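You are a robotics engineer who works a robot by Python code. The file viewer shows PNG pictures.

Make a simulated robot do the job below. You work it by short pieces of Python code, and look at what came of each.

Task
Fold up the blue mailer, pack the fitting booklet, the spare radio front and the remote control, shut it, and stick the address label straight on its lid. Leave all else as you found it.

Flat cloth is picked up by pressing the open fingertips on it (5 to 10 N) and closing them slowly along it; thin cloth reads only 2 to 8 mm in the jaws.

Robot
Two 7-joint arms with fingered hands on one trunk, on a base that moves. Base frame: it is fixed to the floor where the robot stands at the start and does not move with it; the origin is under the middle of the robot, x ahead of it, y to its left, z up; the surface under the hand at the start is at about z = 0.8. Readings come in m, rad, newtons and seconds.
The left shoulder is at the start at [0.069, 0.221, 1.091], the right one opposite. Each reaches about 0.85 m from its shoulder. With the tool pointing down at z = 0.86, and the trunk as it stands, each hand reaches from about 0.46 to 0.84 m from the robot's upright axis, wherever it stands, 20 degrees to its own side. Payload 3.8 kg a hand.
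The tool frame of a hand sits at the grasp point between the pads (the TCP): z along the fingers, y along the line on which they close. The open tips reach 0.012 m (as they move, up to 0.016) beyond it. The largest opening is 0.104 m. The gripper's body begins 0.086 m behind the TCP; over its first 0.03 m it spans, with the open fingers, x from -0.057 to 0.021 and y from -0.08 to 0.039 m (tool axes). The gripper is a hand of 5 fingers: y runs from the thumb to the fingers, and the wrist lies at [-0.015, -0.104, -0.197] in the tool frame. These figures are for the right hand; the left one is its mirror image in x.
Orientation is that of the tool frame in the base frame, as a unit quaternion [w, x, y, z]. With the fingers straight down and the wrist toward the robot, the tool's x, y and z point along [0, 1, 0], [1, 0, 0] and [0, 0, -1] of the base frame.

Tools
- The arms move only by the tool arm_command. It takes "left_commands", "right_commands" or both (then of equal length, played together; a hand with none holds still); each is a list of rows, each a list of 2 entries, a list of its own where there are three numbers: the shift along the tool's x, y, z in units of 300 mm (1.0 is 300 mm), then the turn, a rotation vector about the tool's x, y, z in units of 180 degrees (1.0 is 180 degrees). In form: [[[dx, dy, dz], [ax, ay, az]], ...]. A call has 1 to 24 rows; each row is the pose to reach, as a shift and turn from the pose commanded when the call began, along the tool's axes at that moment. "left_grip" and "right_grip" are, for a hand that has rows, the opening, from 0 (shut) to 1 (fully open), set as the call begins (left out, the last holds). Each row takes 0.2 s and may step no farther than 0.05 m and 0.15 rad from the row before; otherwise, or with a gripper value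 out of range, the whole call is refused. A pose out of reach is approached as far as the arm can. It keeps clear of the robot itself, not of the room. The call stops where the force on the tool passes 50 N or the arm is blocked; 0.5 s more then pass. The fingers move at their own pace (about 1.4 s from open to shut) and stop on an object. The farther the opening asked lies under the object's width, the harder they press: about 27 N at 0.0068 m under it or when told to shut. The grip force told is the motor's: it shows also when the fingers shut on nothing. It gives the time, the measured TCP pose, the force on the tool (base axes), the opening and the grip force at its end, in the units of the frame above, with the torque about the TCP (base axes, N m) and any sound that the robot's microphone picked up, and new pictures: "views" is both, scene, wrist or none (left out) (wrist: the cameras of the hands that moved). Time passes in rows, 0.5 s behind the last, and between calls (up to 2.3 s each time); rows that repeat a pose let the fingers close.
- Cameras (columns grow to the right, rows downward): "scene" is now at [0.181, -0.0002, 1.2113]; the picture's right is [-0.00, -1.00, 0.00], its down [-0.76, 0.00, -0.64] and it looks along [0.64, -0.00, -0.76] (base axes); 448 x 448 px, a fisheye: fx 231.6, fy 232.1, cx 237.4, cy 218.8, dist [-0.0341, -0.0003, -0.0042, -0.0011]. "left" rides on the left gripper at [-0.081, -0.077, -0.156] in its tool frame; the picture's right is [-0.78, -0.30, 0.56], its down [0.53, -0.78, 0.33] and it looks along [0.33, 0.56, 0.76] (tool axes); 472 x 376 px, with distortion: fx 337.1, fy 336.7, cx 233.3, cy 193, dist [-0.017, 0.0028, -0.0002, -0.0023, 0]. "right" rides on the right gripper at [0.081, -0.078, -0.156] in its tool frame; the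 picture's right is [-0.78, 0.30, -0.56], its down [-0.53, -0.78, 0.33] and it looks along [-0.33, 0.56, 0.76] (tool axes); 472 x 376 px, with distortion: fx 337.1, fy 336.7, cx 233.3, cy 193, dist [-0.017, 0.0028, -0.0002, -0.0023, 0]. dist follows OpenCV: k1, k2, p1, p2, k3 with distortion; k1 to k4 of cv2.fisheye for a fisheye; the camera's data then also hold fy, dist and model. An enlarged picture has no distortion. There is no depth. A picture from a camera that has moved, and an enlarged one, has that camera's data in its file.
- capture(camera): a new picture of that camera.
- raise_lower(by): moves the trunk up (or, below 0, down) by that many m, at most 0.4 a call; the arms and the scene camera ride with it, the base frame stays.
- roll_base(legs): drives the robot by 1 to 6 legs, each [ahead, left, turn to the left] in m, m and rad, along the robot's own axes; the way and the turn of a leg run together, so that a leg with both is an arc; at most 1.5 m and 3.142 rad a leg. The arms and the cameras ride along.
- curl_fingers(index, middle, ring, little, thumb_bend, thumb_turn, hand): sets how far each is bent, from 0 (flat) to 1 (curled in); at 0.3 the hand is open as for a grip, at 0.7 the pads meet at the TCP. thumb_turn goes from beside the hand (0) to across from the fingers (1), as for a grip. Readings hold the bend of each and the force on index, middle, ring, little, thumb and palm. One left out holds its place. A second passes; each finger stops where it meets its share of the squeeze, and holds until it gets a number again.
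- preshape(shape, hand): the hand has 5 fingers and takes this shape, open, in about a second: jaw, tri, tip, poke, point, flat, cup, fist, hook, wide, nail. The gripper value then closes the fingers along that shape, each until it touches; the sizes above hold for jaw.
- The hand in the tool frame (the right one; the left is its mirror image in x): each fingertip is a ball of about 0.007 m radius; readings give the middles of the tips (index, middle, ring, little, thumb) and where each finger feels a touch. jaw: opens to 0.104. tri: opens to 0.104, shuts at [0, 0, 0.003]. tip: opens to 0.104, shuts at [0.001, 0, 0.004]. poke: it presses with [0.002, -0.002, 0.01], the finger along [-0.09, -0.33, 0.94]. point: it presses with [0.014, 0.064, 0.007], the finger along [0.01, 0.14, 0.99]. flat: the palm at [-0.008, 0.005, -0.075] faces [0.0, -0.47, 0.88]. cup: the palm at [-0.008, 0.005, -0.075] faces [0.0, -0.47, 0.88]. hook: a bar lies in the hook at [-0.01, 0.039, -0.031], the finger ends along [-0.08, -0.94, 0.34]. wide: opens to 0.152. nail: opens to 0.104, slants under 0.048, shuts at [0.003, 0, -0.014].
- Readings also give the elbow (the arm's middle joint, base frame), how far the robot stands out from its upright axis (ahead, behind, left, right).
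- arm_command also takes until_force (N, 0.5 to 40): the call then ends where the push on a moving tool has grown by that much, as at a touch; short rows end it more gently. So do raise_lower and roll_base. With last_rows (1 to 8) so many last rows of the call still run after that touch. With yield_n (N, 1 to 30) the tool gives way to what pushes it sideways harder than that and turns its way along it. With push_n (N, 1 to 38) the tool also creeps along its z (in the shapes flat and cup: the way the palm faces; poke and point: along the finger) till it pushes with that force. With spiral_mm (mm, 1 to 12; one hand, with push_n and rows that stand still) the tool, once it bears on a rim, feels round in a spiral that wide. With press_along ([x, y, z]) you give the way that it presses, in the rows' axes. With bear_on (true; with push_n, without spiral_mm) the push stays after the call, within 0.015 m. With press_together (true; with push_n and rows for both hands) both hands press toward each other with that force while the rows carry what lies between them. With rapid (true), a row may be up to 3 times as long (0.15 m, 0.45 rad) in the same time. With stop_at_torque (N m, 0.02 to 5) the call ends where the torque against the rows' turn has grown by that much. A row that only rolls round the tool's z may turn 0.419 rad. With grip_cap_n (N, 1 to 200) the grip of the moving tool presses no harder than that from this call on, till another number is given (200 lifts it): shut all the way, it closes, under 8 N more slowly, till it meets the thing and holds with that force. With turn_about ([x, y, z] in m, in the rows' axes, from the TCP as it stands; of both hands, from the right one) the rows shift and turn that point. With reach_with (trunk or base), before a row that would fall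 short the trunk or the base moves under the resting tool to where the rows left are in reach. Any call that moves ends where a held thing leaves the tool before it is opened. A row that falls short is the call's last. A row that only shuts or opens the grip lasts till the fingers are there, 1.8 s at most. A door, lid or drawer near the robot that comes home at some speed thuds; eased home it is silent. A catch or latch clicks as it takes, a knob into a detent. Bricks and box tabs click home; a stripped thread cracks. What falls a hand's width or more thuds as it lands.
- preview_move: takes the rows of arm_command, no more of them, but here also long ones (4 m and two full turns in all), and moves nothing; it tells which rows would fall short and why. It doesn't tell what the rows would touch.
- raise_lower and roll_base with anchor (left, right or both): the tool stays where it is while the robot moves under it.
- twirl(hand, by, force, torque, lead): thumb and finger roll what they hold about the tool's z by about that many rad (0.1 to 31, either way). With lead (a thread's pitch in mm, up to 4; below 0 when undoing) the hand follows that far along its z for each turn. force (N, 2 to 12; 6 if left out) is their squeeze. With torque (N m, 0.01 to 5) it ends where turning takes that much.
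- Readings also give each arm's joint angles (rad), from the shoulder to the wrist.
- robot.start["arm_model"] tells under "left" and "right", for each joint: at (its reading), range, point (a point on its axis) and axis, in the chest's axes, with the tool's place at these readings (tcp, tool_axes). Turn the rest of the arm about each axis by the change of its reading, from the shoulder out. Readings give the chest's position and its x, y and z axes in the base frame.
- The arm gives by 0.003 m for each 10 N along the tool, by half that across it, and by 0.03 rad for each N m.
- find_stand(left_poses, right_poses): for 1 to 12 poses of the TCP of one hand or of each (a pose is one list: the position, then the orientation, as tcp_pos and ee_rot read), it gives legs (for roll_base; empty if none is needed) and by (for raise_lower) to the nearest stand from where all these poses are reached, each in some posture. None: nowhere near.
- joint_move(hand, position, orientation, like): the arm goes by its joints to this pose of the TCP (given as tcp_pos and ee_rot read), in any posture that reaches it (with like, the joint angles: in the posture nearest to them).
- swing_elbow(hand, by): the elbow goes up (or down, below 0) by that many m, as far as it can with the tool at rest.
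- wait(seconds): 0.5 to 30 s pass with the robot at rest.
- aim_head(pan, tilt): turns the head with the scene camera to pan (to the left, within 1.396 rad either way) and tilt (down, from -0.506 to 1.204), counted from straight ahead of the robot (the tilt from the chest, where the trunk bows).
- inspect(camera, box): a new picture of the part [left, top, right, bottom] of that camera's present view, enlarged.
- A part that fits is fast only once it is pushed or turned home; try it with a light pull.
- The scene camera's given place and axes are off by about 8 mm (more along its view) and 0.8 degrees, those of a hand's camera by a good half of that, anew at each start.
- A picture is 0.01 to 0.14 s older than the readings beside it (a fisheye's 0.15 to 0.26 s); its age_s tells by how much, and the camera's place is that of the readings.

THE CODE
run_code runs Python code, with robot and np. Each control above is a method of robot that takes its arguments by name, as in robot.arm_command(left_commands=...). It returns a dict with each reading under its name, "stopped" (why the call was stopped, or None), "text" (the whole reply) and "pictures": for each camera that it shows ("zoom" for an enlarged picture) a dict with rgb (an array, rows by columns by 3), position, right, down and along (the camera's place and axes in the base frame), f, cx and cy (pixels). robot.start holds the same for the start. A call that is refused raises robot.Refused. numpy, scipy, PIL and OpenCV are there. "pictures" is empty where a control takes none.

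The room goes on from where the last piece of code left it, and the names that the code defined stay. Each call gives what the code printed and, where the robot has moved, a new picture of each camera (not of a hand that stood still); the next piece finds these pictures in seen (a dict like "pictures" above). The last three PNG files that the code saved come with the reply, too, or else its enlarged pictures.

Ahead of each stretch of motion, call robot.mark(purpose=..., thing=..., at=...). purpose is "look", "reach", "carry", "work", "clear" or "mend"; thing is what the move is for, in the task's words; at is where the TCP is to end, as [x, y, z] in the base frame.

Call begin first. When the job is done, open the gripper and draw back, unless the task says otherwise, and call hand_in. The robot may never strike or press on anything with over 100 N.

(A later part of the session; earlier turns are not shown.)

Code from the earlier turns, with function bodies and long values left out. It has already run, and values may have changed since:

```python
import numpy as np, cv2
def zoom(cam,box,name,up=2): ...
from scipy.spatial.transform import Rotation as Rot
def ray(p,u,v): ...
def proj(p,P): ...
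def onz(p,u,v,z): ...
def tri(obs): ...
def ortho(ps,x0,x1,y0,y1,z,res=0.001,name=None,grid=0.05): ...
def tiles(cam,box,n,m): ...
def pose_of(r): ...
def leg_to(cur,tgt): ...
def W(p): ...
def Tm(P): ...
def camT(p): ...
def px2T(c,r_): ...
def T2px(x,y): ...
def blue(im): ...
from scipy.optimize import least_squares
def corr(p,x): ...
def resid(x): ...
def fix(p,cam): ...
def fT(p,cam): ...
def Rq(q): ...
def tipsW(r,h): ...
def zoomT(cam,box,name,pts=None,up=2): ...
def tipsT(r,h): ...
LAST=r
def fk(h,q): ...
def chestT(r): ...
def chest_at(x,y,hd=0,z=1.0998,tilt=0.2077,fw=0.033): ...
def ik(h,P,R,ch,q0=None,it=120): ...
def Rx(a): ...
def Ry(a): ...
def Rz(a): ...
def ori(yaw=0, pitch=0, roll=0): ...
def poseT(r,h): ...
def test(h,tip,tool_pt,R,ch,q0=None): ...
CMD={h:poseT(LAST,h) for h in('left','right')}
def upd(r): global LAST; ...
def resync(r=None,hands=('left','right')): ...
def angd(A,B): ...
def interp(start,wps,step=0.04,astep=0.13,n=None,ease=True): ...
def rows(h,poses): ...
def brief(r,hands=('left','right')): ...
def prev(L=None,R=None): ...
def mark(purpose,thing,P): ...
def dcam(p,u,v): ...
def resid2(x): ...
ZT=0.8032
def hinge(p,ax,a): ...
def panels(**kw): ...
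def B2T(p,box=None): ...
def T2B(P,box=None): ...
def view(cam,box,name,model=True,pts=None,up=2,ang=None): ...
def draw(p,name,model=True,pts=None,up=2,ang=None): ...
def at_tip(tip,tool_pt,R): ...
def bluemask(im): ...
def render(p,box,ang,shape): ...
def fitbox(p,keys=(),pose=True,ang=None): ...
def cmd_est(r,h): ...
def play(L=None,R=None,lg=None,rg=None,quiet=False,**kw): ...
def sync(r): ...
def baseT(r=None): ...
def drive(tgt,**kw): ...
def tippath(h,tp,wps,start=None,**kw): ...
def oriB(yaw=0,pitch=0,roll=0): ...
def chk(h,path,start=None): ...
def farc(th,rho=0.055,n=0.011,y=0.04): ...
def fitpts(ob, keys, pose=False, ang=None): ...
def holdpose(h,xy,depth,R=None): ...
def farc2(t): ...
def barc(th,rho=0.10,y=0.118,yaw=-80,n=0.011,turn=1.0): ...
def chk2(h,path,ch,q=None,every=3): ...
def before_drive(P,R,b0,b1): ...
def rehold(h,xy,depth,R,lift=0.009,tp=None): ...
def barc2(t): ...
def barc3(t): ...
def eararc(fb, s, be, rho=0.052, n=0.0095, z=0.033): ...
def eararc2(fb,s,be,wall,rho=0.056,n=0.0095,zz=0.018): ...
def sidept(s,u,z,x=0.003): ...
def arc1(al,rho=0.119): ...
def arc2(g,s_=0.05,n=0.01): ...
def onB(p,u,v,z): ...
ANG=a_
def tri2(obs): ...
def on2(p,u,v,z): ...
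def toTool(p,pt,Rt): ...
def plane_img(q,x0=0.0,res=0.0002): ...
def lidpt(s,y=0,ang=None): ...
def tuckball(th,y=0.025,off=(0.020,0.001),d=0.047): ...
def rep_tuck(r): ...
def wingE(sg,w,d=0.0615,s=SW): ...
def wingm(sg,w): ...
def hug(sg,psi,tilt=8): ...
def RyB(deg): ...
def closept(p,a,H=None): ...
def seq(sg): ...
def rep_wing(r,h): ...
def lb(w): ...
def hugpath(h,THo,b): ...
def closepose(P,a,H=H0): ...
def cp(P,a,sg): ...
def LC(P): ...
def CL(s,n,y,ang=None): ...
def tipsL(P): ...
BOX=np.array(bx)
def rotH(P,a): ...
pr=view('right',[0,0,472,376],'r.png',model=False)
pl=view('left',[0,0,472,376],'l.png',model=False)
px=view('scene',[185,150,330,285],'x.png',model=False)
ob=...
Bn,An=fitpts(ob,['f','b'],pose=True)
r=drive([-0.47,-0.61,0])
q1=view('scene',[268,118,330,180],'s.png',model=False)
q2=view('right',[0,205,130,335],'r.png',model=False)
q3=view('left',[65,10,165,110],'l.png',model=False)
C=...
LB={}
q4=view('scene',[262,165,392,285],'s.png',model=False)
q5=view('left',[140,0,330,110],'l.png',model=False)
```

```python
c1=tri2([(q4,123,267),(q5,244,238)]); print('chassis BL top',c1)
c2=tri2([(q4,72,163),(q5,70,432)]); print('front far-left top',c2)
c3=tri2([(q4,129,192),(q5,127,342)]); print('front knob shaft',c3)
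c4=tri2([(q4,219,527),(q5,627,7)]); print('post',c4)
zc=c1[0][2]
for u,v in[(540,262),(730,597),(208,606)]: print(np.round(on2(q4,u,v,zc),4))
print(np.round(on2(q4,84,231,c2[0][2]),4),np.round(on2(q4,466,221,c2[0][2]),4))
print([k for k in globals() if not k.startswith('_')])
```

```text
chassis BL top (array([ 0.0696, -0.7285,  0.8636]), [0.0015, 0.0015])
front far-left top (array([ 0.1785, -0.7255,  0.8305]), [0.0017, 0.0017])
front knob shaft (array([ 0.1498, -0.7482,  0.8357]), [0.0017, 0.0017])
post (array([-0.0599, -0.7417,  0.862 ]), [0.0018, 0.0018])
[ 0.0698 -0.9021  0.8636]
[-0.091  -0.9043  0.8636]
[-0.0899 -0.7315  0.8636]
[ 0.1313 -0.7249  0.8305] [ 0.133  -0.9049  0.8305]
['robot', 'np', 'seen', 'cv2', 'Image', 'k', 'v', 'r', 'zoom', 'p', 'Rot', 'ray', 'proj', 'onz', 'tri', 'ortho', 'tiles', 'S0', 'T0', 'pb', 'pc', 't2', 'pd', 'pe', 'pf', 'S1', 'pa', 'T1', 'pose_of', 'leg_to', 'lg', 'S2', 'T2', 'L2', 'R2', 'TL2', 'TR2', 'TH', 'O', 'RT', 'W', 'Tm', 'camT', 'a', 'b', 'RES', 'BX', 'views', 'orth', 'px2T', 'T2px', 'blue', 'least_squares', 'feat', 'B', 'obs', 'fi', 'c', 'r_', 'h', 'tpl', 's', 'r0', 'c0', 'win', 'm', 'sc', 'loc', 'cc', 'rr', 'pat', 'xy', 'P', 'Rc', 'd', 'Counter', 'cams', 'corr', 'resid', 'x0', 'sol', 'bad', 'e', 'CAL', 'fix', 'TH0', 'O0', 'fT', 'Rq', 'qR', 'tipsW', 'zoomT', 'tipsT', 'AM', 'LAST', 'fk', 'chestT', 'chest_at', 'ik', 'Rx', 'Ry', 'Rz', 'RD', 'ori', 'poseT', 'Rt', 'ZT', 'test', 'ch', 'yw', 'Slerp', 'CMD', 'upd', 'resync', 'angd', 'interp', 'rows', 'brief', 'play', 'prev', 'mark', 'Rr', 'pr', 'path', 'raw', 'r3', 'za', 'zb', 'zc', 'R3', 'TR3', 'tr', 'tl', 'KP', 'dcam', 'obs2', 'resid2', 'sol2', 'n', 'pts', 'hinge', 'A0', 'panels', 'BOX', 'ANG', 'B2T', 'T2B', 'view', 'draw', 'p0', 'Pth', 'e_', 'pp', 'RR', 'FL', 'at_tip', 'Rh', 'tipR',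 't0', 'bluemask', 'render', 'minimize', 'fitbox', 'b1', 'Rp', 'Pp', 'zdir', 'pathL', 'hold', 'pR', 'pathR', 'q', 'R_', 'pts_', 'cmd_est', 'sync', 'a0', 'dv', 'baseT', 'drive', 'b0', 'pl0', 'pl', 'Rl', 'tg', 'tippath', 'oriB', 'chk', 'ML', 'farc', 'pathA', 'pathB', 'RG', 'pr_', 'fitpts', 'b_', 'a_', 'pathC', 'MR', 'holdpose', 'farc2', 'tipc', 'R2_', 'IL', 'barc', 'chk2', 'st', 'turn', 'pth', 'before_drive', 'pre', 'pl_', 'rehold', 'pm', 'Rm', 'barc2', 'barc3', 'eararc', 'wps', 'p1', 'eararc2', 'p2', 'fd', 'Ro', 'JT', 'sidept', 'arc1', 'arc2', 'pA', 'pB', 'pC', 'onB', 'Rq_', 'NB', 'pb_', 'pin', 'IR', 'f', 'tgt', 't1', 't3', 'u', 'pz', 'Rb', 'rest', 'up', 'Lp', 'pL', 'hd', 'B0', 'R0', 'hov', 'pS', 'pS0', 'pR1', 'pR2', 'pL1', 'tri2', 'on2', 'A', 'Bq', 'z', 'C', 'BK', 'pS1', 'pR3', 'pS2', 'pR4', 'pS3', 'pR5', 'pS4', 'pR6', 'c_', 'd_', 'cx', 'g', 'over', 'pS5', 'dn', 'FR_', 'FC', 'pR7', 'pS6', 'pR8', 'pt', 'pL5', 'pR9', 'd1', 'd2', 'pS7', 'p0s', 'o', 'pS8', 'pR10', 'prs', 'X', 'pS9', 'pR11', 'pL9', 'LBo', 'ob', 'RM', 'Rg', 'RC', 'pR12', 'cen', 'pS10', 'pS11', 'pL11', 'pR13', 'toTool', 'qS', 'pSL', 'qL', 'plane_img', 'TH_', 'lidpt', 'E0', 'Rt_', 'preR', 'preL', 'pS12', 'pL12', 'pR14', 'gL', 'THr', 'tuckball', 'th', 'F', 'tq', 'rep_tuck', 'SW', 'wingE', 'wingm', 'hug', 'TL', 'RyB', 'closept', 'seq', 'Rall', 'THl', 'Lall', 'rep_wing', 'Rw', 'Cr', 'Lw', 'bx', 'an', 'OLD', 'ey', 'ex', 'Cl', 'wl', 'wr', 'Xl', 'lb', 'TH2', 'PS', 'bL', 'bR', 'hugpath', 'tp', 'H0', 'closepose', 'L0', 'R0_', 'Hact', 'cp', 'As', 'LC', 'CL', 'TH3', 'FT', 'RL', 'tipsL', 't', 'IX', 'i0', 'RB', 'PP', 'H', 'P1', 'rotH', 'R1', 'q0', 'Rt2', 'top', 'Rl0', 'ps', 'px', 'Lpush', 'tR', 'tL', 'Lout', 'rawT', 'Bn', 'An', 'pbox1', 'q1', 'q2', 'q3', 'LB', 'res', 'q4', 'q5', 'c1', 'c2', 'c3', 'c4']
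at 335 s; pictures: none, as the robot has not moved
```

```python
PIN=np.array([0,0,0.003])
LY=-0.816; LZ=0.877
R52=ori(0,52)
preG=at_tip([0.190,LY,LZ+0.004],PIN,R52)
G=at_tip([0.237,LY,LZ],PIN,R52)
pa=interp(CMD['right'],[(preG[0]+[-0.02,-0.008,0.035],R52),preG],step=0.02)
lift=[at_tip([0.230,LY,0.900],PIN,ori(0,56)),at_tip([0.218,LY,0.928],PIN,ori(0,63)),at_tip([0.20,LY,0.962],PIN,ori(0,70)),at_tip([0.16,LY,1.0],PIN,ori(0,70))]
def chk3(h,path,ch=None):
    q=LAST[h+'_joint angles']; ch=chestT(LAST) if ch is None else ch
    for i,(P,R_) in enumerate(path):
        q,e_,pts_=ik(h,P,R_,ch,q)
        print(i,'e %.4f'%e_,np.round(q,2),'elb',np.round(pts_[3],3),'fore',np.round(pts_[4],3),'wr',np.round(pts_[5],3),'cam',np.round(P+R_@np.array([-0.081 if h=='left' else 0.081,-0.077,-0.156]),3))
chk3('right',pa[1::2]+[preG,G]+lift)
print(Tm(LAST['right_elbow']))
prev(R=pa+[G]+lift)
print(tri2([(pr,385,236),(pl,527,640)]))
```

```text
0 e 0.0000 [ 0.4   0.96 -0.34  2.24 -0.26 -0.8   1.18] elb [-0.351 -1.078  0.926] fore [-0.257 -1.026  0.941] wr [-0.1   -0.88   1.005] cam [-0.049 -0.785  1.003]
1 e 0.0001 [ 0.48  0.85 -0.44  2.14 -0.33 -0.78  1.15] elb [-0.332 -1.056  0.904] fore [-0.237 -1.003  0.918] wr [-0.078 -0.861  0.983] cam [-0.028 -0.765  0.98 ]
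2 e 0.0001 [ 0.54  0.74 -0.52  2.03 -0.39 -0.75  1.13] elb [-0.315 -1.032  0.888] fore [-0.219 -0.98   0.898] wr [-0.056 -0.842  0.961] cam [-0.006 -0.746  0.957]
3 e 0.0002 [ 0.55  0.66 -0.55  1.91 -0.49 -0.69  1.17] elb [-0.307 -1.011  0.873] fore [-0.21  -0.963  0.877] wr [-0.036 -0.833  0.929] cam [ 0.013 -0.737  0.925]
4 e 0.0000 [ 0.55  0.64 -0.55  1.88 -0.51 -0.67  1.18] elb [-0.306 -1.006  0.87 ] fore [-0.208 -0.959  0.872] wr [-0.032 -0.831  0.922] cam [ 0.017 -0.735  0.918]
5 e 0.0002 [ 0.68  0.55 -0.58  1.68 -0.51 -0.59  1.17] elb [-0.273 -0.985  0.874] fore [-0.171 -0.945  0.873] wr [ 0.015 -0.831  0.918] cam [ 0.064 -0.735  0.914]
6 e 0.0001 [ 0.64  0.55 -0.54  1.73 -0.59 -0.58  1.21] elb [-0.28  -0.985  0.87 ] fore [-0.179 -0.945  0.873] wr [ 0.006 -0.831  0.926] cam [ 0.055 -0.735  0.925]
7 e 0.0001 [ 0.57  0.51 -0.47  1.79 -0.79 -0.52  1.3 ] elb [-0.295 -0.977  0.857] fore [-0.193 -0.938  0.863] wr [-0.008 -0.831  0.926] cam [ 0.041 -0.735  0.932]
8 e 0.0001 [ 0.49  0.48 -0.4   1.87 -0.98 -0.48  1.4 ] elb [-0.31  -0.969  0.846] fore [-0.208 -0.932  0.858] wr [-0.024 -0.831  0.932] cam [ 0.024 -0.735  0.944]
9 e 0.0003 [ 0.45  0.6  -0.4   2.08 -0.78 -0.61  1.27] elb [-0.324 -0.999  0.858] fore [-0.228 -0.952  0.88 ] wr [-0.064 -0.831  0.97 ] cam [-0.016 -0.735  0.982]
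[-0.3671 -1.0945  0.9453]
every row is in reach
right fingertips at the last pose, as now bent (base frame): [[0.552, -0.28, 1.054], [0.549, -0.296, 1.055], [0.469, -0.292, 1.013], [0.46, -0.301, 1.013], [0.51, -0.277, 0.945]]
(array([-0.1726,  0.1255,  0.8661]), [0.0025, 0.0025])
at 338 s; pictures: scene
```

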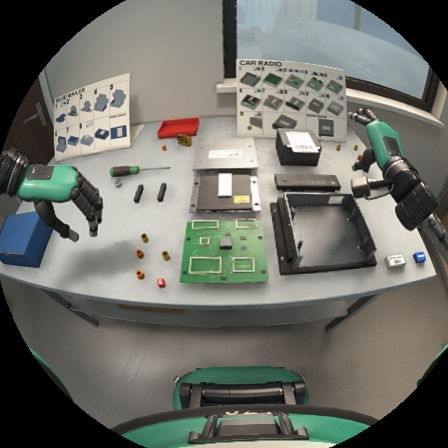

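```python
def segclear(pts):
    # min distance of forearm/upper arm axis to chassis box
    lo=np.array([-0.091,-0.904,0.80]); hi=np.array([0.07,-0.729,0.864])
    P=np.vstack([np.linspace(pts[4],pts[5],40),np.linspace(pts[5],pts[6],10)])
    d=np.linalg.norm(np.maximum(0,np.maximum(lo-P,P-hi)),axis=1); return d.min(),P[d.argmin()]
c,Rc_=chestT(LAST)
for dz,tilt in[(0,0.206),(0.08,0.206),(0.12,0.206),(0.16,0.206)]:
    ch=(c+[0,0,dz],Rc_); q=LAST['right_joint angles']
    print('dz',dz)
    for P,R_ in [CMD['right']]+pa[1::2]+[preG,G]+lift:
        q,e_,pts_=ik('right',P,R_,ch,q); d,Pm=segclear(pts_)
        print('  e %.4f'%e_,np.round(q,2),'elb',np.round(pts_[3],3),'clear %.3f'%d,np.round(Pm,3))
```

```text
dz 0
  e 0.0002 [ 0.33  1.05 -0.23  2.31 -0.22 -0.8   1.21] elb [-0.366 -1.093  0.944] clear 0.155 [-0.14  -0.916  1.011]
  e 0.0000 [ 0.4   0.96 -0.34  2.24 -0.26 -0.8   1.18] elb [-0.351 -1.078  0.926] clear 0.134 [-0.136 -0.914  0.99 ]
  e 0.0001 [ 0.48  0.85 -0.44  2.14 -0.32 -0.78  1.15] elb [-0.332 -1.056  0.904] clear 0.105 [-0.127 -0.905  0.963]
  e 0.0001 [ 0.54  0.74 -0.52  2.03 -0.39 -0.75  1.13] elb [-0.315 -1.032  0.888] clear 0.078 [-0.118 -0.895  0.937]
  e 0.0002 [ 0.55  0.66 -0.55  1.91 -0.49 -0.69  1.17] elb [-0.308 -1.011  0.873] clear 0.047 [-0.103 -0.883  0.909]
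  e 0.0000 [ 0.55  0.64 -0.55  1.88 -0.51 -0.67  1.18] elb [-0.306 -1.006  0.87 ] clear 0.040 [-0.1   -0.88   0.903]
  e 0.0002 [ 0.68  0.55 -0.58  1.68 -0.51 -0.59  1.17] elb [-0.273 -0.985  0.874] clear 0.028 [-0.1   -0.901  0.89 ]
  e 0.0001 [ 0.64  0.55 -0.54  1.73 -0.59 -0.58  1.21] elb [-0.28  -0.985  0.87 ] clear 0.032 [-0.098 -0.895  0.896]
  e 0.0001 [ 0.57  0.51 -0.47  1.79 -0.79 -0.52  1.3 ] elb [-0.295 -0.977  0.857] clear 0.032 [-0.103 -0.886  0.894]
  e 0.0001 [ 0.49  0.48 -0.4   1.87 -0.98 -0.48  1.4 ] elb [-0.31  -0.969  0.846] clear 0.038 [-0.104 -0.875  0.9  ]
  e 0.0003 [ 0.45  0.6  -0.39  2.08 -0.78 -0.61  1.27] elb [-0.324 -0.999  0.858] clear 0.080 [-0.131 -0.881  0.933]
dz 0.08
  e 0.0001 [ 0.16  0.9  -0.25  2.2  -0.53 -0.66  1.32] elb [-0.392 -1.068  0.983] clear 0.157 [-0.097 -0.894  1.021]
  e 0.0001 [ 0.24  0.83 -0.34  2.13 -0.56 -0.65  1.3 ] elb [-0.378 -1.052  0.968] clear 0.140 [-0.123 -0.896  1.   ]
  e 0.0002 [ 0.32  0.73 -0.42  2.01 -0.61 -0.62  1.28] elb [-0.359 -1.029  0.95 ] clear 0.114 [-0.115 -0.886  0.975]
  e 0.0002 [ 0.39  0.62 -0.48  1.89 -0.67 -0.59  1.28] elb [-0.341 -1.004  0.936] clear 0.089 [-0.108 -0.875  0.951]
  e 0.0001 [ 0.41  0.52 -0.49  1.74 -0.8  -0.51  1.34] elb [-0.332 -0.977  0.922] clear 0.059 [-0.096 -0.865  0.922]
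  e 0.0001 [ 0.42  0.5  -0.49  1.71 -0.84 -0.5   1.36] elb [-0.33  -0.971  0.92 ] clear 0.052 [-0.098 -0.866  0.916]
  e 0.0001 [ 0.56  0.41 -0.5   1.5  -0.87 -0.42  1.38] elb [-0.292 -0.949  0.924] clear 0.047 [-0.095 -0.879  0.911]
  e 0.0001 [ 0.51  0.4  -0.45  1.56 -0.98 -0.4   1.44] elb [-0.303 -0.947  0.919] clear 0.051 [-0.094 -0.873  0.915]
  e 0.0001 [ 0.44  0.34 -0.36  1.62 -1.29 -0.35  1.63] elb [-0.321 -0.932  0.906] clear 0.049 [-0.098 -0.864  0.912]
  e 0.0003 [ 0.38  0.35 -0.34  1.7  -1.56 -0.37  1.86] elb [-0.335 -0.935  0.903] clear 0.055 [-0.103 -0.861  0.918]
  e 0.0001 [ 0.27  0.37 -0.28  1.94 -1.22 -0.37  1.5 ] elb [-0.366 -0.941  0.898] clear 0.092 [-0.12  -0.854  0.951]
dz 0.12
  e 0.0001 [ 0.1   0.81 -0.26  2.13 -0.69 -0.58  1.39] elb [-0.405 -1.049  1.002] clear 0.157 [-0.097 -0.894  1.021]
  e 0.0001 [ 0.18  0.74 -0.33  2.05 -0.72 -0.56  1.37] elb [-0.391 -1.034  0.989] clear 0.141 [-0.11  -0.886  1.004]
  e 0.0003 [ 0.26  0.64 -0.4   1.93 -0.78 -0.54  1.36] elb [-0.372 -1.01   0.973] clear 0.117 [-0.107 -0.878  0.979]
  e 0.0001 [ 0.33  0.54 -0.45  1.79 -0.85 -0.5   1.38] elb [-0.353 -0.983  0.96 ] clear 0.093 [-0.101 -0.866  0.956]
  e 0.0003 [ 0.36  0.43 -0.44  1.63 -1.02 -0.42  1.47] elb [-0.342 -0.953  0.948] clear 0.064 [-0.094 -0.858  0.928]
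  e 0.0001 [ 0.37  0.4  -0.43  1.59 -1.07 -0.4   1.5 ] elb [-0.34  -0.947  0.946] clear 0.057 [ 0.023 -0.831  0.921]
  e 0.0002 [ 0.52  0.31 -0.42  1.38 -1.17 -0.32  1.58] elb [-0.299 -0.924  0.952] clear 0.053 [ 0.07  -0.831  0.917]
  e 0.0002 [ 0.47  0.31 -0.39  1.45 -1.3  -0.32  1.67] elb [-0.31  -0.923  0.947] clear 0.060 [-0.092 -0.863  0.924]
  e 0.0001 [ 0.43  0.33 -0.39  1.51 -1.61 -0.37  1.97] elb [-0.322 -0.929  0.945] clear 0.060 [-0.094 -0.861  0.924]
  e 0.0001 [ 0.4   0.4  -0.43  1.59 -1.75 -0.47  2.12] elb [-0.332 -0.946  0.948] clear 0.066 [-0.093 -0.86   0.93 ]
  e 0.0002 [ 0.24  0.36 -0.3   1.85 -1.55 -0.38  1.82] elb [-0.373 -0.94   0.937] clear 0.099 [-0.111 -0.849  0.961]
dz 0.16
  e 0.0003 [ 0.06  0.7  -0.25  2.03 -0.87 -0.48  1.47] elb [-0.417 -1.026  1.021] clear 0.157 [-0.097 -0.894  1.021]
  e 0.0002 [ 0.13  0.63 -0.31  1.95 -0.91 -0.47  1.46] elb [-0.403 -1.01   1.01 ] clear 0.141 [-0.094 -0.88   1.005]
  e 0.0001 [ 0.21  0.54 -0.36  1.82 -0.98 -0.44  1.48] elb [-0.383 -0.984  0.995] clear 0.118 [-0.099 -0.871  0.982]
  e 0.0002 [ 0.28  0.44 -0.4   1.68 -1.08 -0.4   1.51] elb [-0.363 -0.957  0.985] clear 0.096 [-0.    -0.842  0.96 ]
  e 0.0002 [ 0.33  0.32 -0.37  1.5  -1.35 -0.32  1.71] elb [-0.348 -0.926  0.977] clear 0.064 [ 0.019 -0.833  0.928]
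  e 0.0002 [ 0.35  0.31 -0.38  1.46 -1.42 -0.32  1.78] elb [-0.344 -0.922  0.977] clear 0.057 [ 0.023 -0.831  0.921]
  e 0.0003 [ 0.52  0.27 -0.43  1.23 -1.57 -0.31  1.97] elb [-0.296 -0.912  0.99 ] clear 0.053 [ 0.07  -0.831  0.917]
  e 0.0002 [ 0.5   0.31 -0.45  1.31 -1.63 -0.36  2.04] elb [-0.305 -0.921  0.989] clear 0.062 [ 0.006 -0.831  0.926]
  e 0.0002 [ 0.47  0.37 -0.51  1.37 -1.77 -0.48  2.22] elb [-0.313 -0.938  0.991] clear 0.062 [-0.008 -0.831  0.926]
  e 0.0002 [ 0.44  0.43 -0.54  1.47 -1.85 -0.58  2.3 ] elb [-0.324 -0.952  0.993] clear 0.069 [-0.024 -0.831  0.933]
  e 0.0002 [ 0.27  0.44 -0.42  1.74 -1.71 -0.5   2.07] elb [-0.367 -0.959  0.985] clear 0.105 [-0.095 -0.846  0.969]
at 338 s; pictures: none, as the robot has not moved
```

```python
mark('reach','address label',G[0])
r=robot.raise_lower(by=0.12,anchor='both'); sync(r); brief(r); print(Tm(r['right_elbow']),chestT(r)[0],r['chest axes'])
pa=interp(CMD['right'],[(preG[0]+[-0.02,-0.008,0.035],R52),preG],step=0.022)
chk3('right',[pa[2],pa[-1],G])
if r['stopped'] is None:
    r=play(R=pa,rg=0.022/0.104); print(Tm(r['right_elbow']),r['right_fingertips'])
```

```text
t 341.7 stopped: None
  left [-0.1134 -0.3758  0.9713] F [-0.1 -0.5 -0.2] gap 0.021 ff [0.0, 0.0, 0.1, 0.0, 0.0, 0.0] q [-0.23  1.36  0.22  2.22  1.72 -1.08 -0.63]
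  right [ 0.1082 -0.8831  0.9898] F [ 0.5 -0.5  0.3] gap 0.0968 ff [0.0, 0.0, 0.0, 0.2, 0.0, 0.0] q [ 0.11  0.75 -0.33  1.98 -0.69 -0.53  1.38]
[-0.4091 -1.0362  1.0031] [-0.4842 -0.623   1.2224] [[0.9589, -0.2745, -0.0713], [0.2752, 0.9614, 0.0], [0.0686, -0.0196, 0.9975]]
0 e 0.0001 [ 0.22  0.61 -0.42  1.81 -0.77 -0.49  1.37] elb [-0.384 -1.002  0.98 ] fore [-0.281 -0.968  0.967] wr [-0.084 -0.867  0.989] cam [-0.033 -0.772  0.986]
1 e 0.0003 [ 0.34  0.31 -0.4   1.41 -1.18 -0.32  1.57] elb [-0.347 -0.923  0.955] fore [-0.244 -0.901  0.926] wr [-0.032 -0.831  0.922] cam [ 0.017 -0.735  0.918]
2 e 0.0003 [ 0.5   0.22 -0.39  1.16 -1.43 -0.25  1.79] elb [-0.303 -0.899  0.97 ] fore [-0.201 -0.884  0.934] wr [ 0.015 -0.831  0.918] cam [ 0.064 -0.735  0.914]
t 344.3 stopped: None
  right [ 0.1857 -0.8156  0.8833] F [-0.1  1.1  0.4] gap 0.022 ff [0.1, 0.0, 0.0, 0.0, 0.1, 0.0] q [ 0.34  0.3  -0.4   1.41 -1.22 -0.31  1.6 ]
   ["right joints allow a turn about the tool's z of: [1.222, -5.411]"]
[-0.3479 -0.9227  0.9557] [[0.009, 0.0177, 0.0039], [-0.0095, 0.0183, 0.0042], [-0.0249, -0.0067, -0.056], [-0.0363, -0.0076, -0.0622], [0.0, -0.0175, 0.003]]
at 344 s; pictures: scene, right
```

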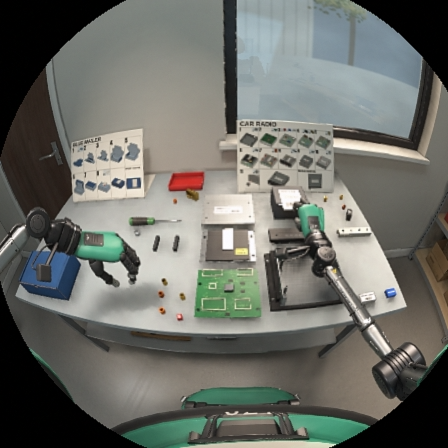

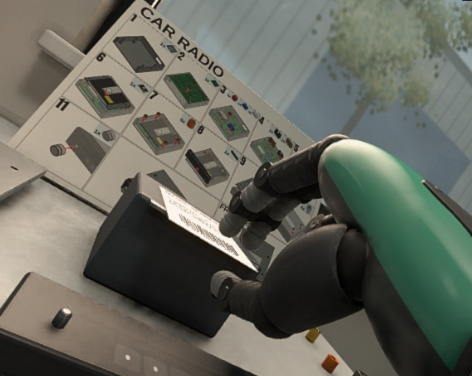

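```python
tp_=tipsT(LAST,'right'); print(np.round(tp_,4))
pts=[LB[k] for k in('TL','TR','BR','BL','barL')]+[tp_[0],tp_[1],tp_[4]]
q6=view('right',[130,160,310,330],'r.png',model=False,pts=pts)
q7=view('left',[60,0,330,140],'l.png',model=False,pts=pts)
```

```text
[[ 0.1997 -0.8067  0.8949]
 [ 0.2002 -0.8252  0.8952]
 [ 0.1373 -0.8405  0.9123]
 [ 0.1318 -0.8518  0.9153]
 [ 0.1774 -0.8156  0.8676]]
at 344 s; pictures: r.png, l.png
```

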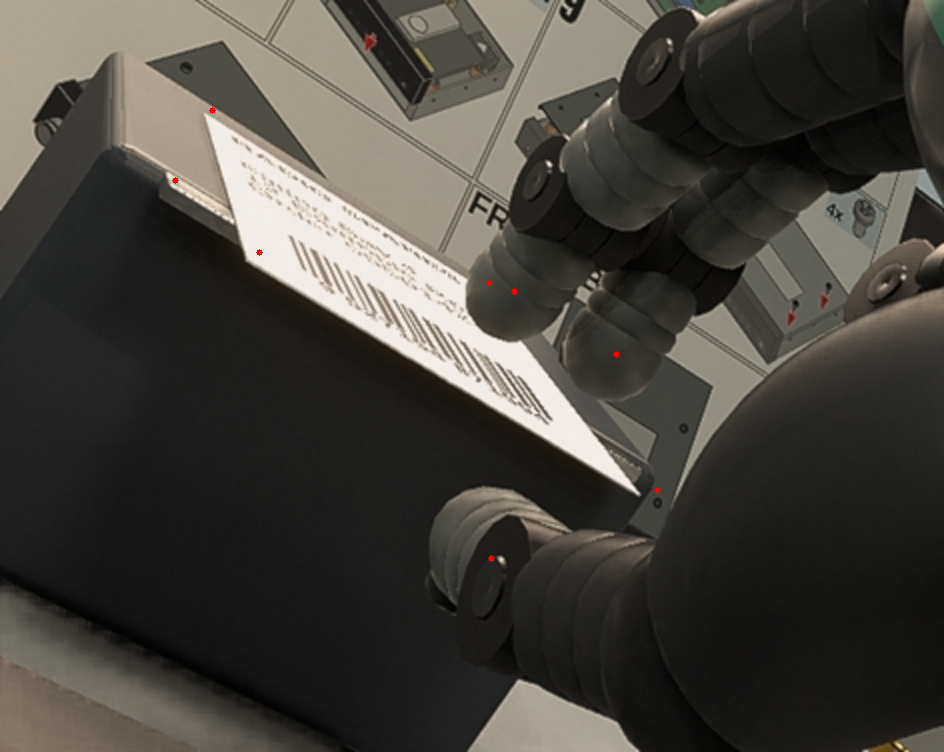

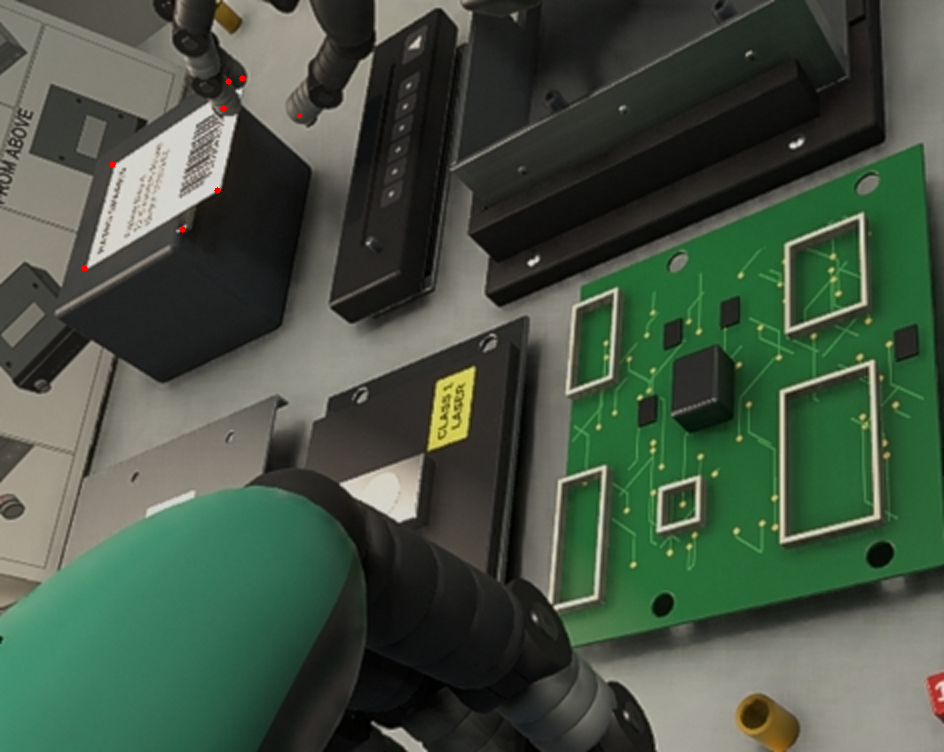

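```python
for k,(u,v) in {'BL':(246,260),'BR':(641,495),'TL':(205,113),'barL':(161,186)}.items():
    print(k,tri2([C[k][1],(q6,u,v)]),tri2([C[k][1],C[k][2],(q6,u,v)]))
q8=view('left',[100,0,180,50],'l.png',model=False,pts=pts)
```

```text
BL (array([ 0.2244, -0.7789,  0.8747]), [0.0001, 0.0001]) (array([ 0.2175, -0.7785,  0.8768]), [0.0014, 0.0009, 0.0014])
BR (array([ 0.2236, -0.8551,  0.8754]), [0.0001, 0.0001]) (array([ 0.2176, -0.8533,  0.8772]), [0.0012, 0.0013, 0.0017])
TL (array([ 0.3381, -0.7791,  0.8755]), [0.0002, 0.0002]) (array([ 0.33  , -0.7789,  0.8772]), [0.0012, 0.0006, 0.0012])
barL (array([ 0.2526, -0.7669,  0.8724]), [0.0001, 0.0001]) (array([ 0.2438, -0.7668,  0.8748]), [0.0016, 0.0009, 0.0015])
at 344 s; pictures: l.png
```

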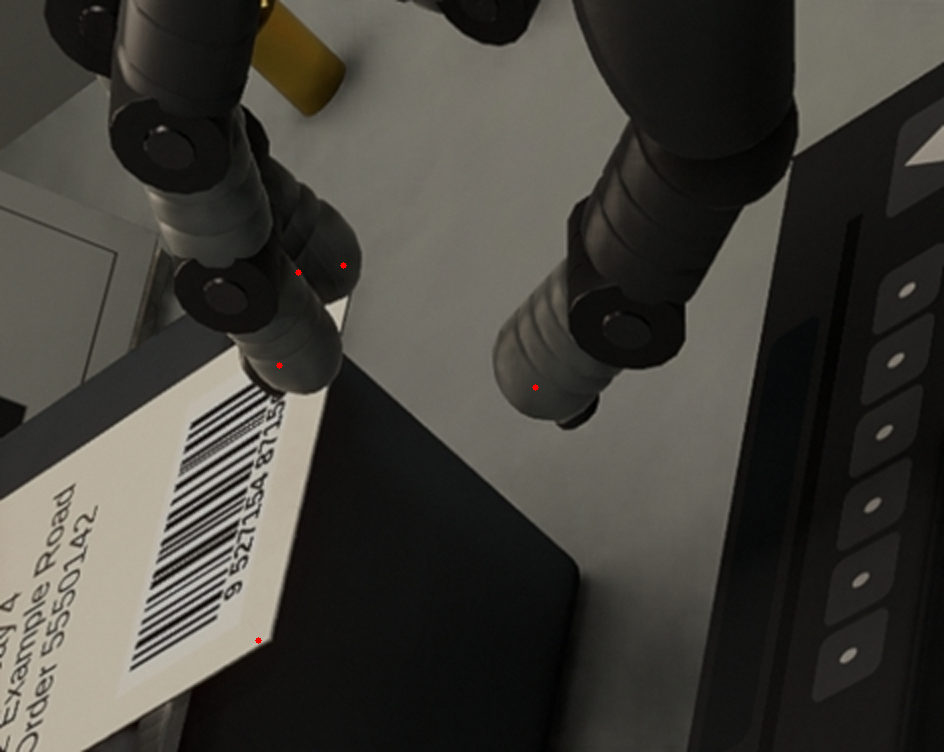

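```python
LZ=0.8752; LY=-0.8168
G=at_tip([0.2425,LY,LZ],PIN,R52)
pa=interp(CMD['right'],[(G[0]+[-0.028,0,0.0003],R52),G],step=0.011)
mark('reach','address label',G[0])
r=play(R=pa); print(np.round(tipsT(r,'right')[[0,1,4]],4))
tp_=tipsT(LAST,'right')
q6=view('right',[130,160,310,330],'r.png',model=False,pts=[tp_[0],tp_[1],tp_[4]])
q8=view('left',[70,0,170,70],'l.png',model=False)
```

```text
t 345.9 stopped: None
  right [ 0.2387 -0.8159  0.8782] F [ 0.3 -0.4  0.1] gap 0.0237 ff [0.1, 0.1, 0.1, 0.0, 0.0, 0.1] q [ 0.52  0.23 -0.41  1.12 -1.51 -0.26  1.9 ]
   ["right joints allow a turn about the tool's z of: [3.316, -1.396]"]
[[ 0.2521 -0.8074  0.8889]
 [ 0.2515 -0.8247  0.8905]
 [ 0.2289 -0.816   0.862 ]]
at 346 s; pictures: scene, right, r.png, l.png
```

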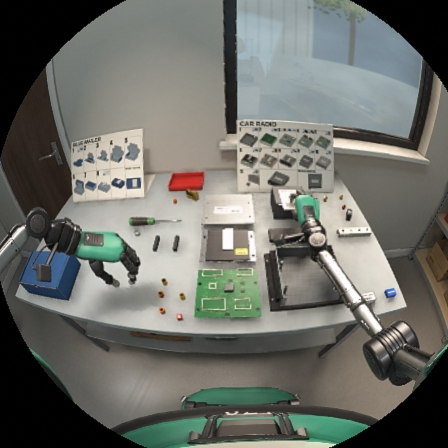

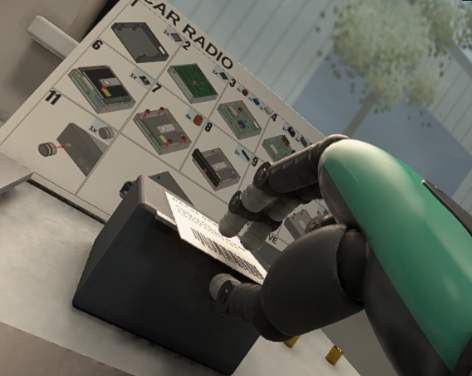

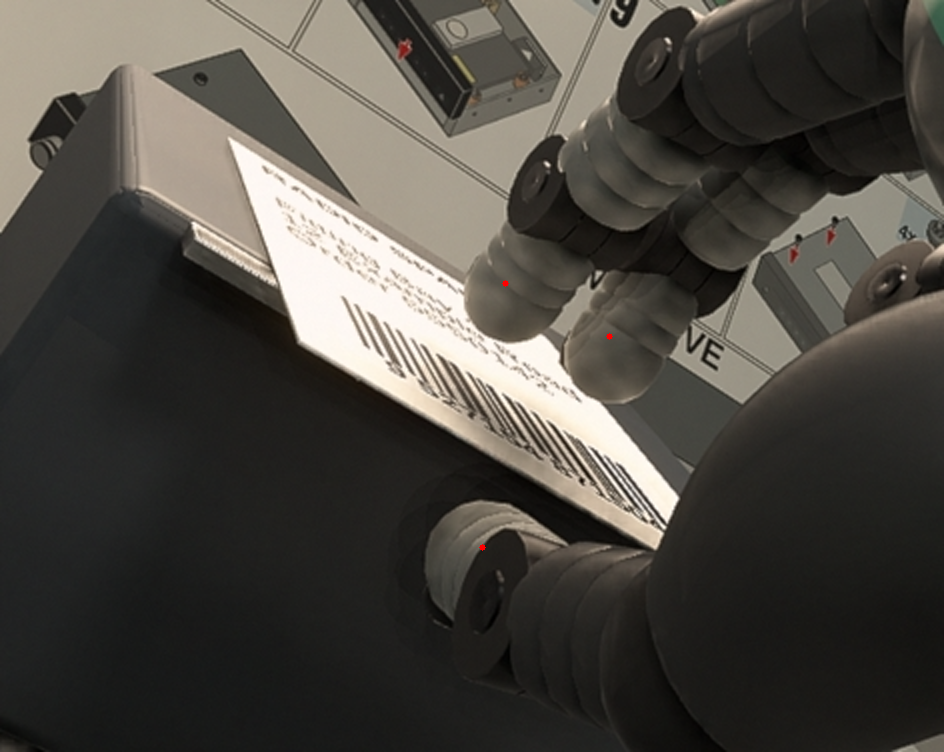

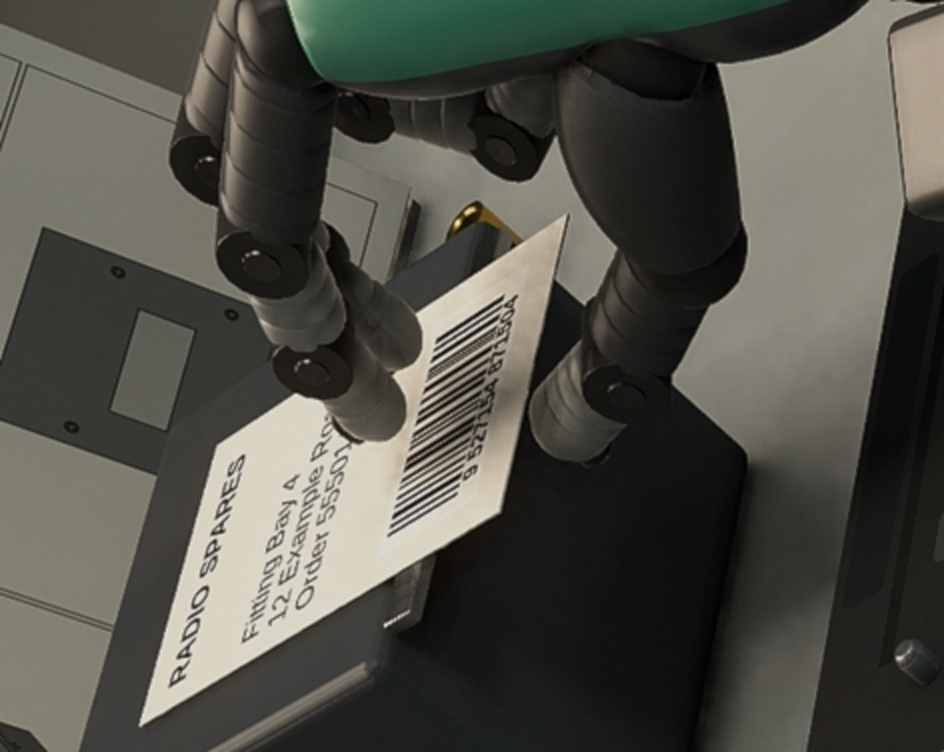

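```python
r=play(R=[CMD['right']]*2,rg=0.0,grip_cap_n=6); print(np.round(tipsT(r,'right')[[0,1,4]],4),r['right_gripper_force'],r['right_torque'])
tp_=tipsT(LAST,'right')
q6=view('right',[130,160,310,330],'r.png',model=False,pts=[tp_[0],tp_[1],tp_[4]])
q8=view('left',[70,0,170,70],'l.png',model=False)
```

```text
off target right [-0.0021 -0.0014  0.0023] 0.006
t 348.0 stopped: None
  right [ 0.238  -0.8182  0.8796] F [0.4 0.1 1.4] gap 0.0063 ff [2.5, 4.4, 0.0, 0.0, 5.5, 0.1] q [ 0.52  0.23 -0.41  1.13 -1.52 -0.26  1.91]
   ["right joints allow a turn about the tool's z of: [3.316, -1.396]", 'right_touch: [[0.0092, 0.0027, 0.0073], [-0.0046, 0.0051, 0.0113], -, -, [0.0003, -0.0111, -0.0101]]']
[[ 0.2448 -0.8086  0.8824]
 [ 0.245  -0.826   0.8844]
 [ 0.2319 -0.8182  0.8684]] 6.1 [-0.04, -0.15, 0.03]
at 348 s; pictures: scene, right, r.png, l.png
```

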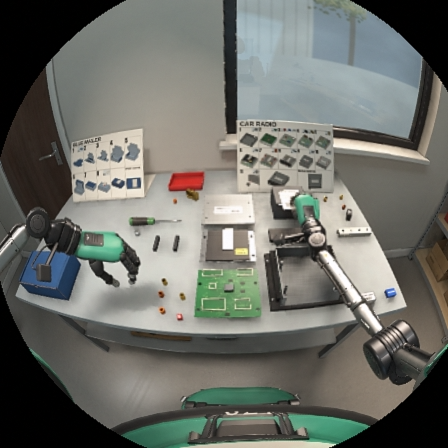

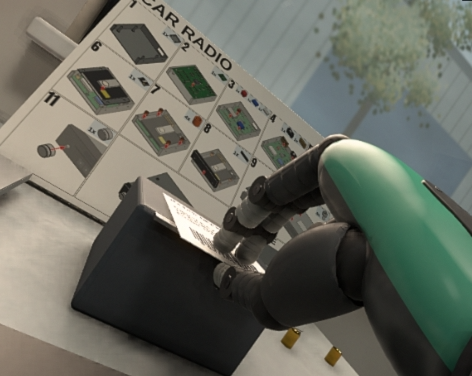

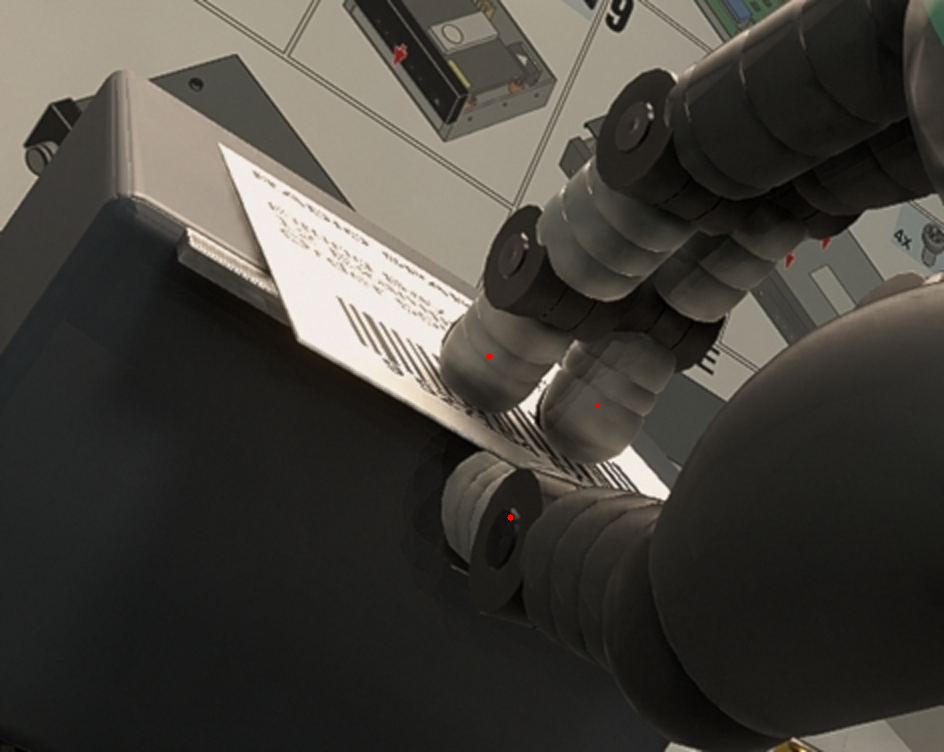

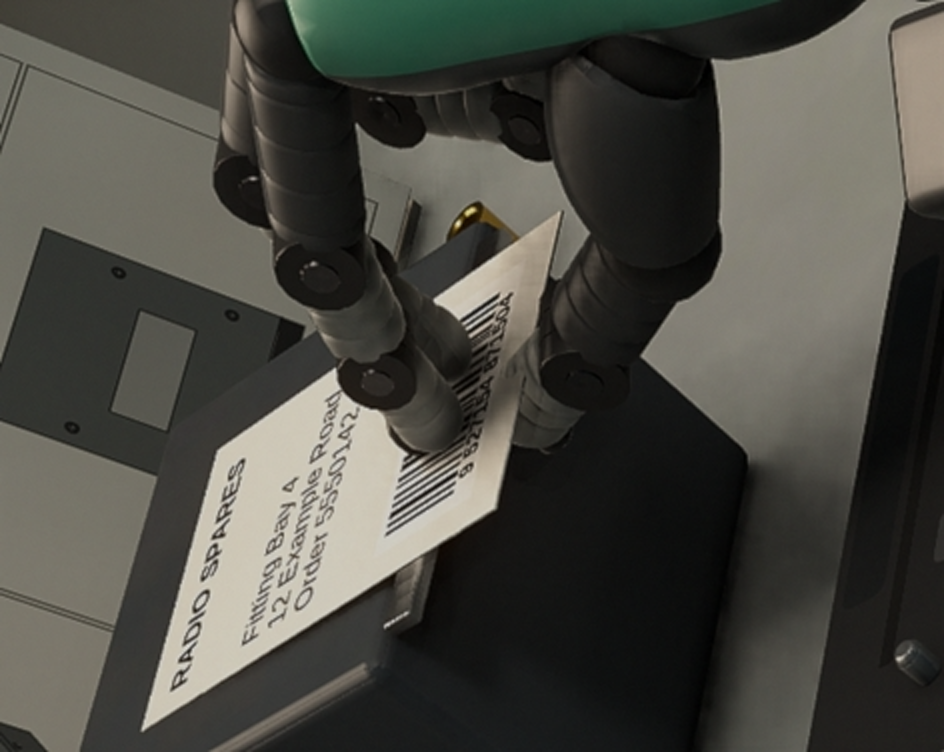

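```python
LYc=CMD['right'][0][1]
lift=[at_tip([0.241,LYc,0.890],PIN,ori(0,53)),at_tip([0.240,LYc,0.908],PIN,ori(0,57)),at_tip([0.234,LYc,0.932],PIN,ori(0,63)),at_tip([0.215,LYc,0.968],PIN,ori(0,69)),at_tip([0.18,LYc,0.995],PIN,ori(0,70))]
pa=interp(CMD['right'],lift,step=0.011,astep=0.05)
chk('right',pa)
mark('carry','address label',lift[-1][0])
r=play(R=pa); print(r['right_fingertips'],r['right_gripper_force'],r['right_torque'])
q6=view('right',[60,110,330,345],'r.png',model=False)
```

```text
right 15 rows; max step 0.010 ang 0.043 ikerr 0.0003 q [ 0.32  0.38 -0.41  1.58 -1.66 -0.42  2.03] elbow [-0.35 -0.94  0.96] wrist [-0.04 -0.83  0.97]
  off target right [-0.      0.0028 -0.0016] 0.009
t 351.3 stopped: None
  right [ 0.1772 -0.8155  0.9944] F [ 0.   0.2 -0.6] gap 0.0021 ff [1.6, 1.4, 0.0, 0.0, 3.0, 0.0] q [ 0.31  0.37 -0.4   1.59 -1.68 -0.4   2.03]
   ["right joints allow a turn about the tool's z of: [1.222, -2.094]", 'right_touch: [[0.008, -0.0021, 0.0027], [-0.0098, -0.0007, 0.0023], -, -, [0.0009, -0.0022, 0.0024]]']
[[0.01, 0.0039, 0.0038], [-0.0092, 0.0053, 0.003], [-0.0249, -0.0036, -0.0659], [-0.0378, -0.0055, -0.0712], [0.0003, -0.0072, 0.002]] 5.9 [-0.03, 0.0, -0.01]
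at 351 s; pictures: scene, right, r.png
```

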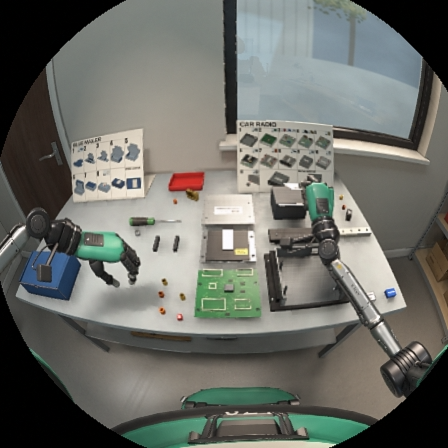

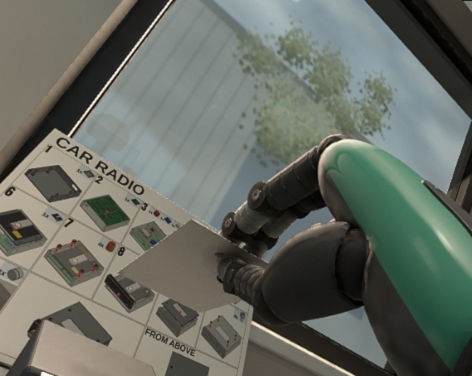

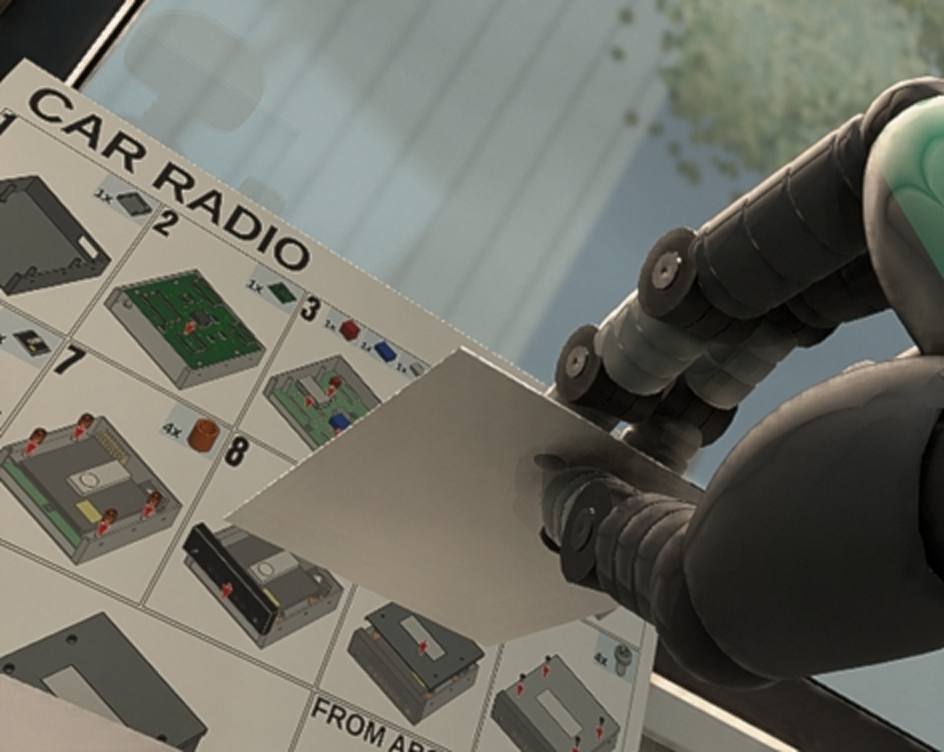

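```python
q9=view('scene',[285,160,355,230],'s.png',model=False)
LL,LW=0.1137,0.0760
def labpts(x):
    Rl_=Rot.from_rotvec(x[3:6]).as_matrix()
    # label axes in tool: length along z, width along x, normal y ; origin: middle of near edge
    c=np.array([[LW/2,0,0],[LW/2,0,LL],[-LW/2,0,LL],[-LW/2,0,0]])  # NL, FL, FR, NR
    return x[:3]+c@Rl_.T,Rl_
def fitlab(obs,edges,pose,x0=None):
    P,R_=pose
    def f(x):
        c,Rl_=labpts(x); cT=P+c@R_.T; out=[]
        for pic,u,v,i in obs:
            o,d=ray(pic,u/2-.5,v/2-.5); out+=list(np.cross(d,cT[i]-o)*1000)
        for pic,u,v,i,j in edges:
            o,d=ray(pic,u/2-.5,v/2-.5); n=np.cross(d,cT[j]-cT[i]); n/=np.linalg.norm(n); out.append(n@(cT[i]-o)*1000)
        out.append((np.array([0,-0.0017,0.0025])-x[:3])@Rl_[:,1]*1000*0.7)
        return np.array(out)
    s=least_squares(f,np.array([0,-0.0017,-0.018,0,0,0]) if x0 is None else x0)
    print('res',np.round(s.fun,1)); print('near mid',np.round(s.x[:3],4),'rot deg',np.round(np.degrees(s.x[3:]),1)); return s.x
XL=fitlab([(q6,461,349,0),(q6,226,517,1),(q6,488,645,2)],[(q6,700,491,0,3),(q6,612,611,2,3)],poseT(LAST,'right'))
P,R_=poseT(LAST,'right'); cT=P+labpts(XL)[0]@R_.T; print(np.round(cT,4))
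draw(q9,'s.png',False,cT); draw(q6,'r.png',False,cT)
```

```text
res [ 0.   0.  -0.1  0.   0.   0.3 -0.   0.  -0.4  0.2 -0.2 -0.2]
near mid [ 0.0004 -0.0003 -0.0137] rot deg [ 4.4 -0.2 -1. ]
[[ 0.1638 -0.7772  0.9982]
 [ 0.2672 -0.7769  0.9509]
 [ 0.268  -0.8529  0.9523]
 [ 0.1646 -0.8532  0.9996]]
at 351 s; pictures: s.png, r.png
```

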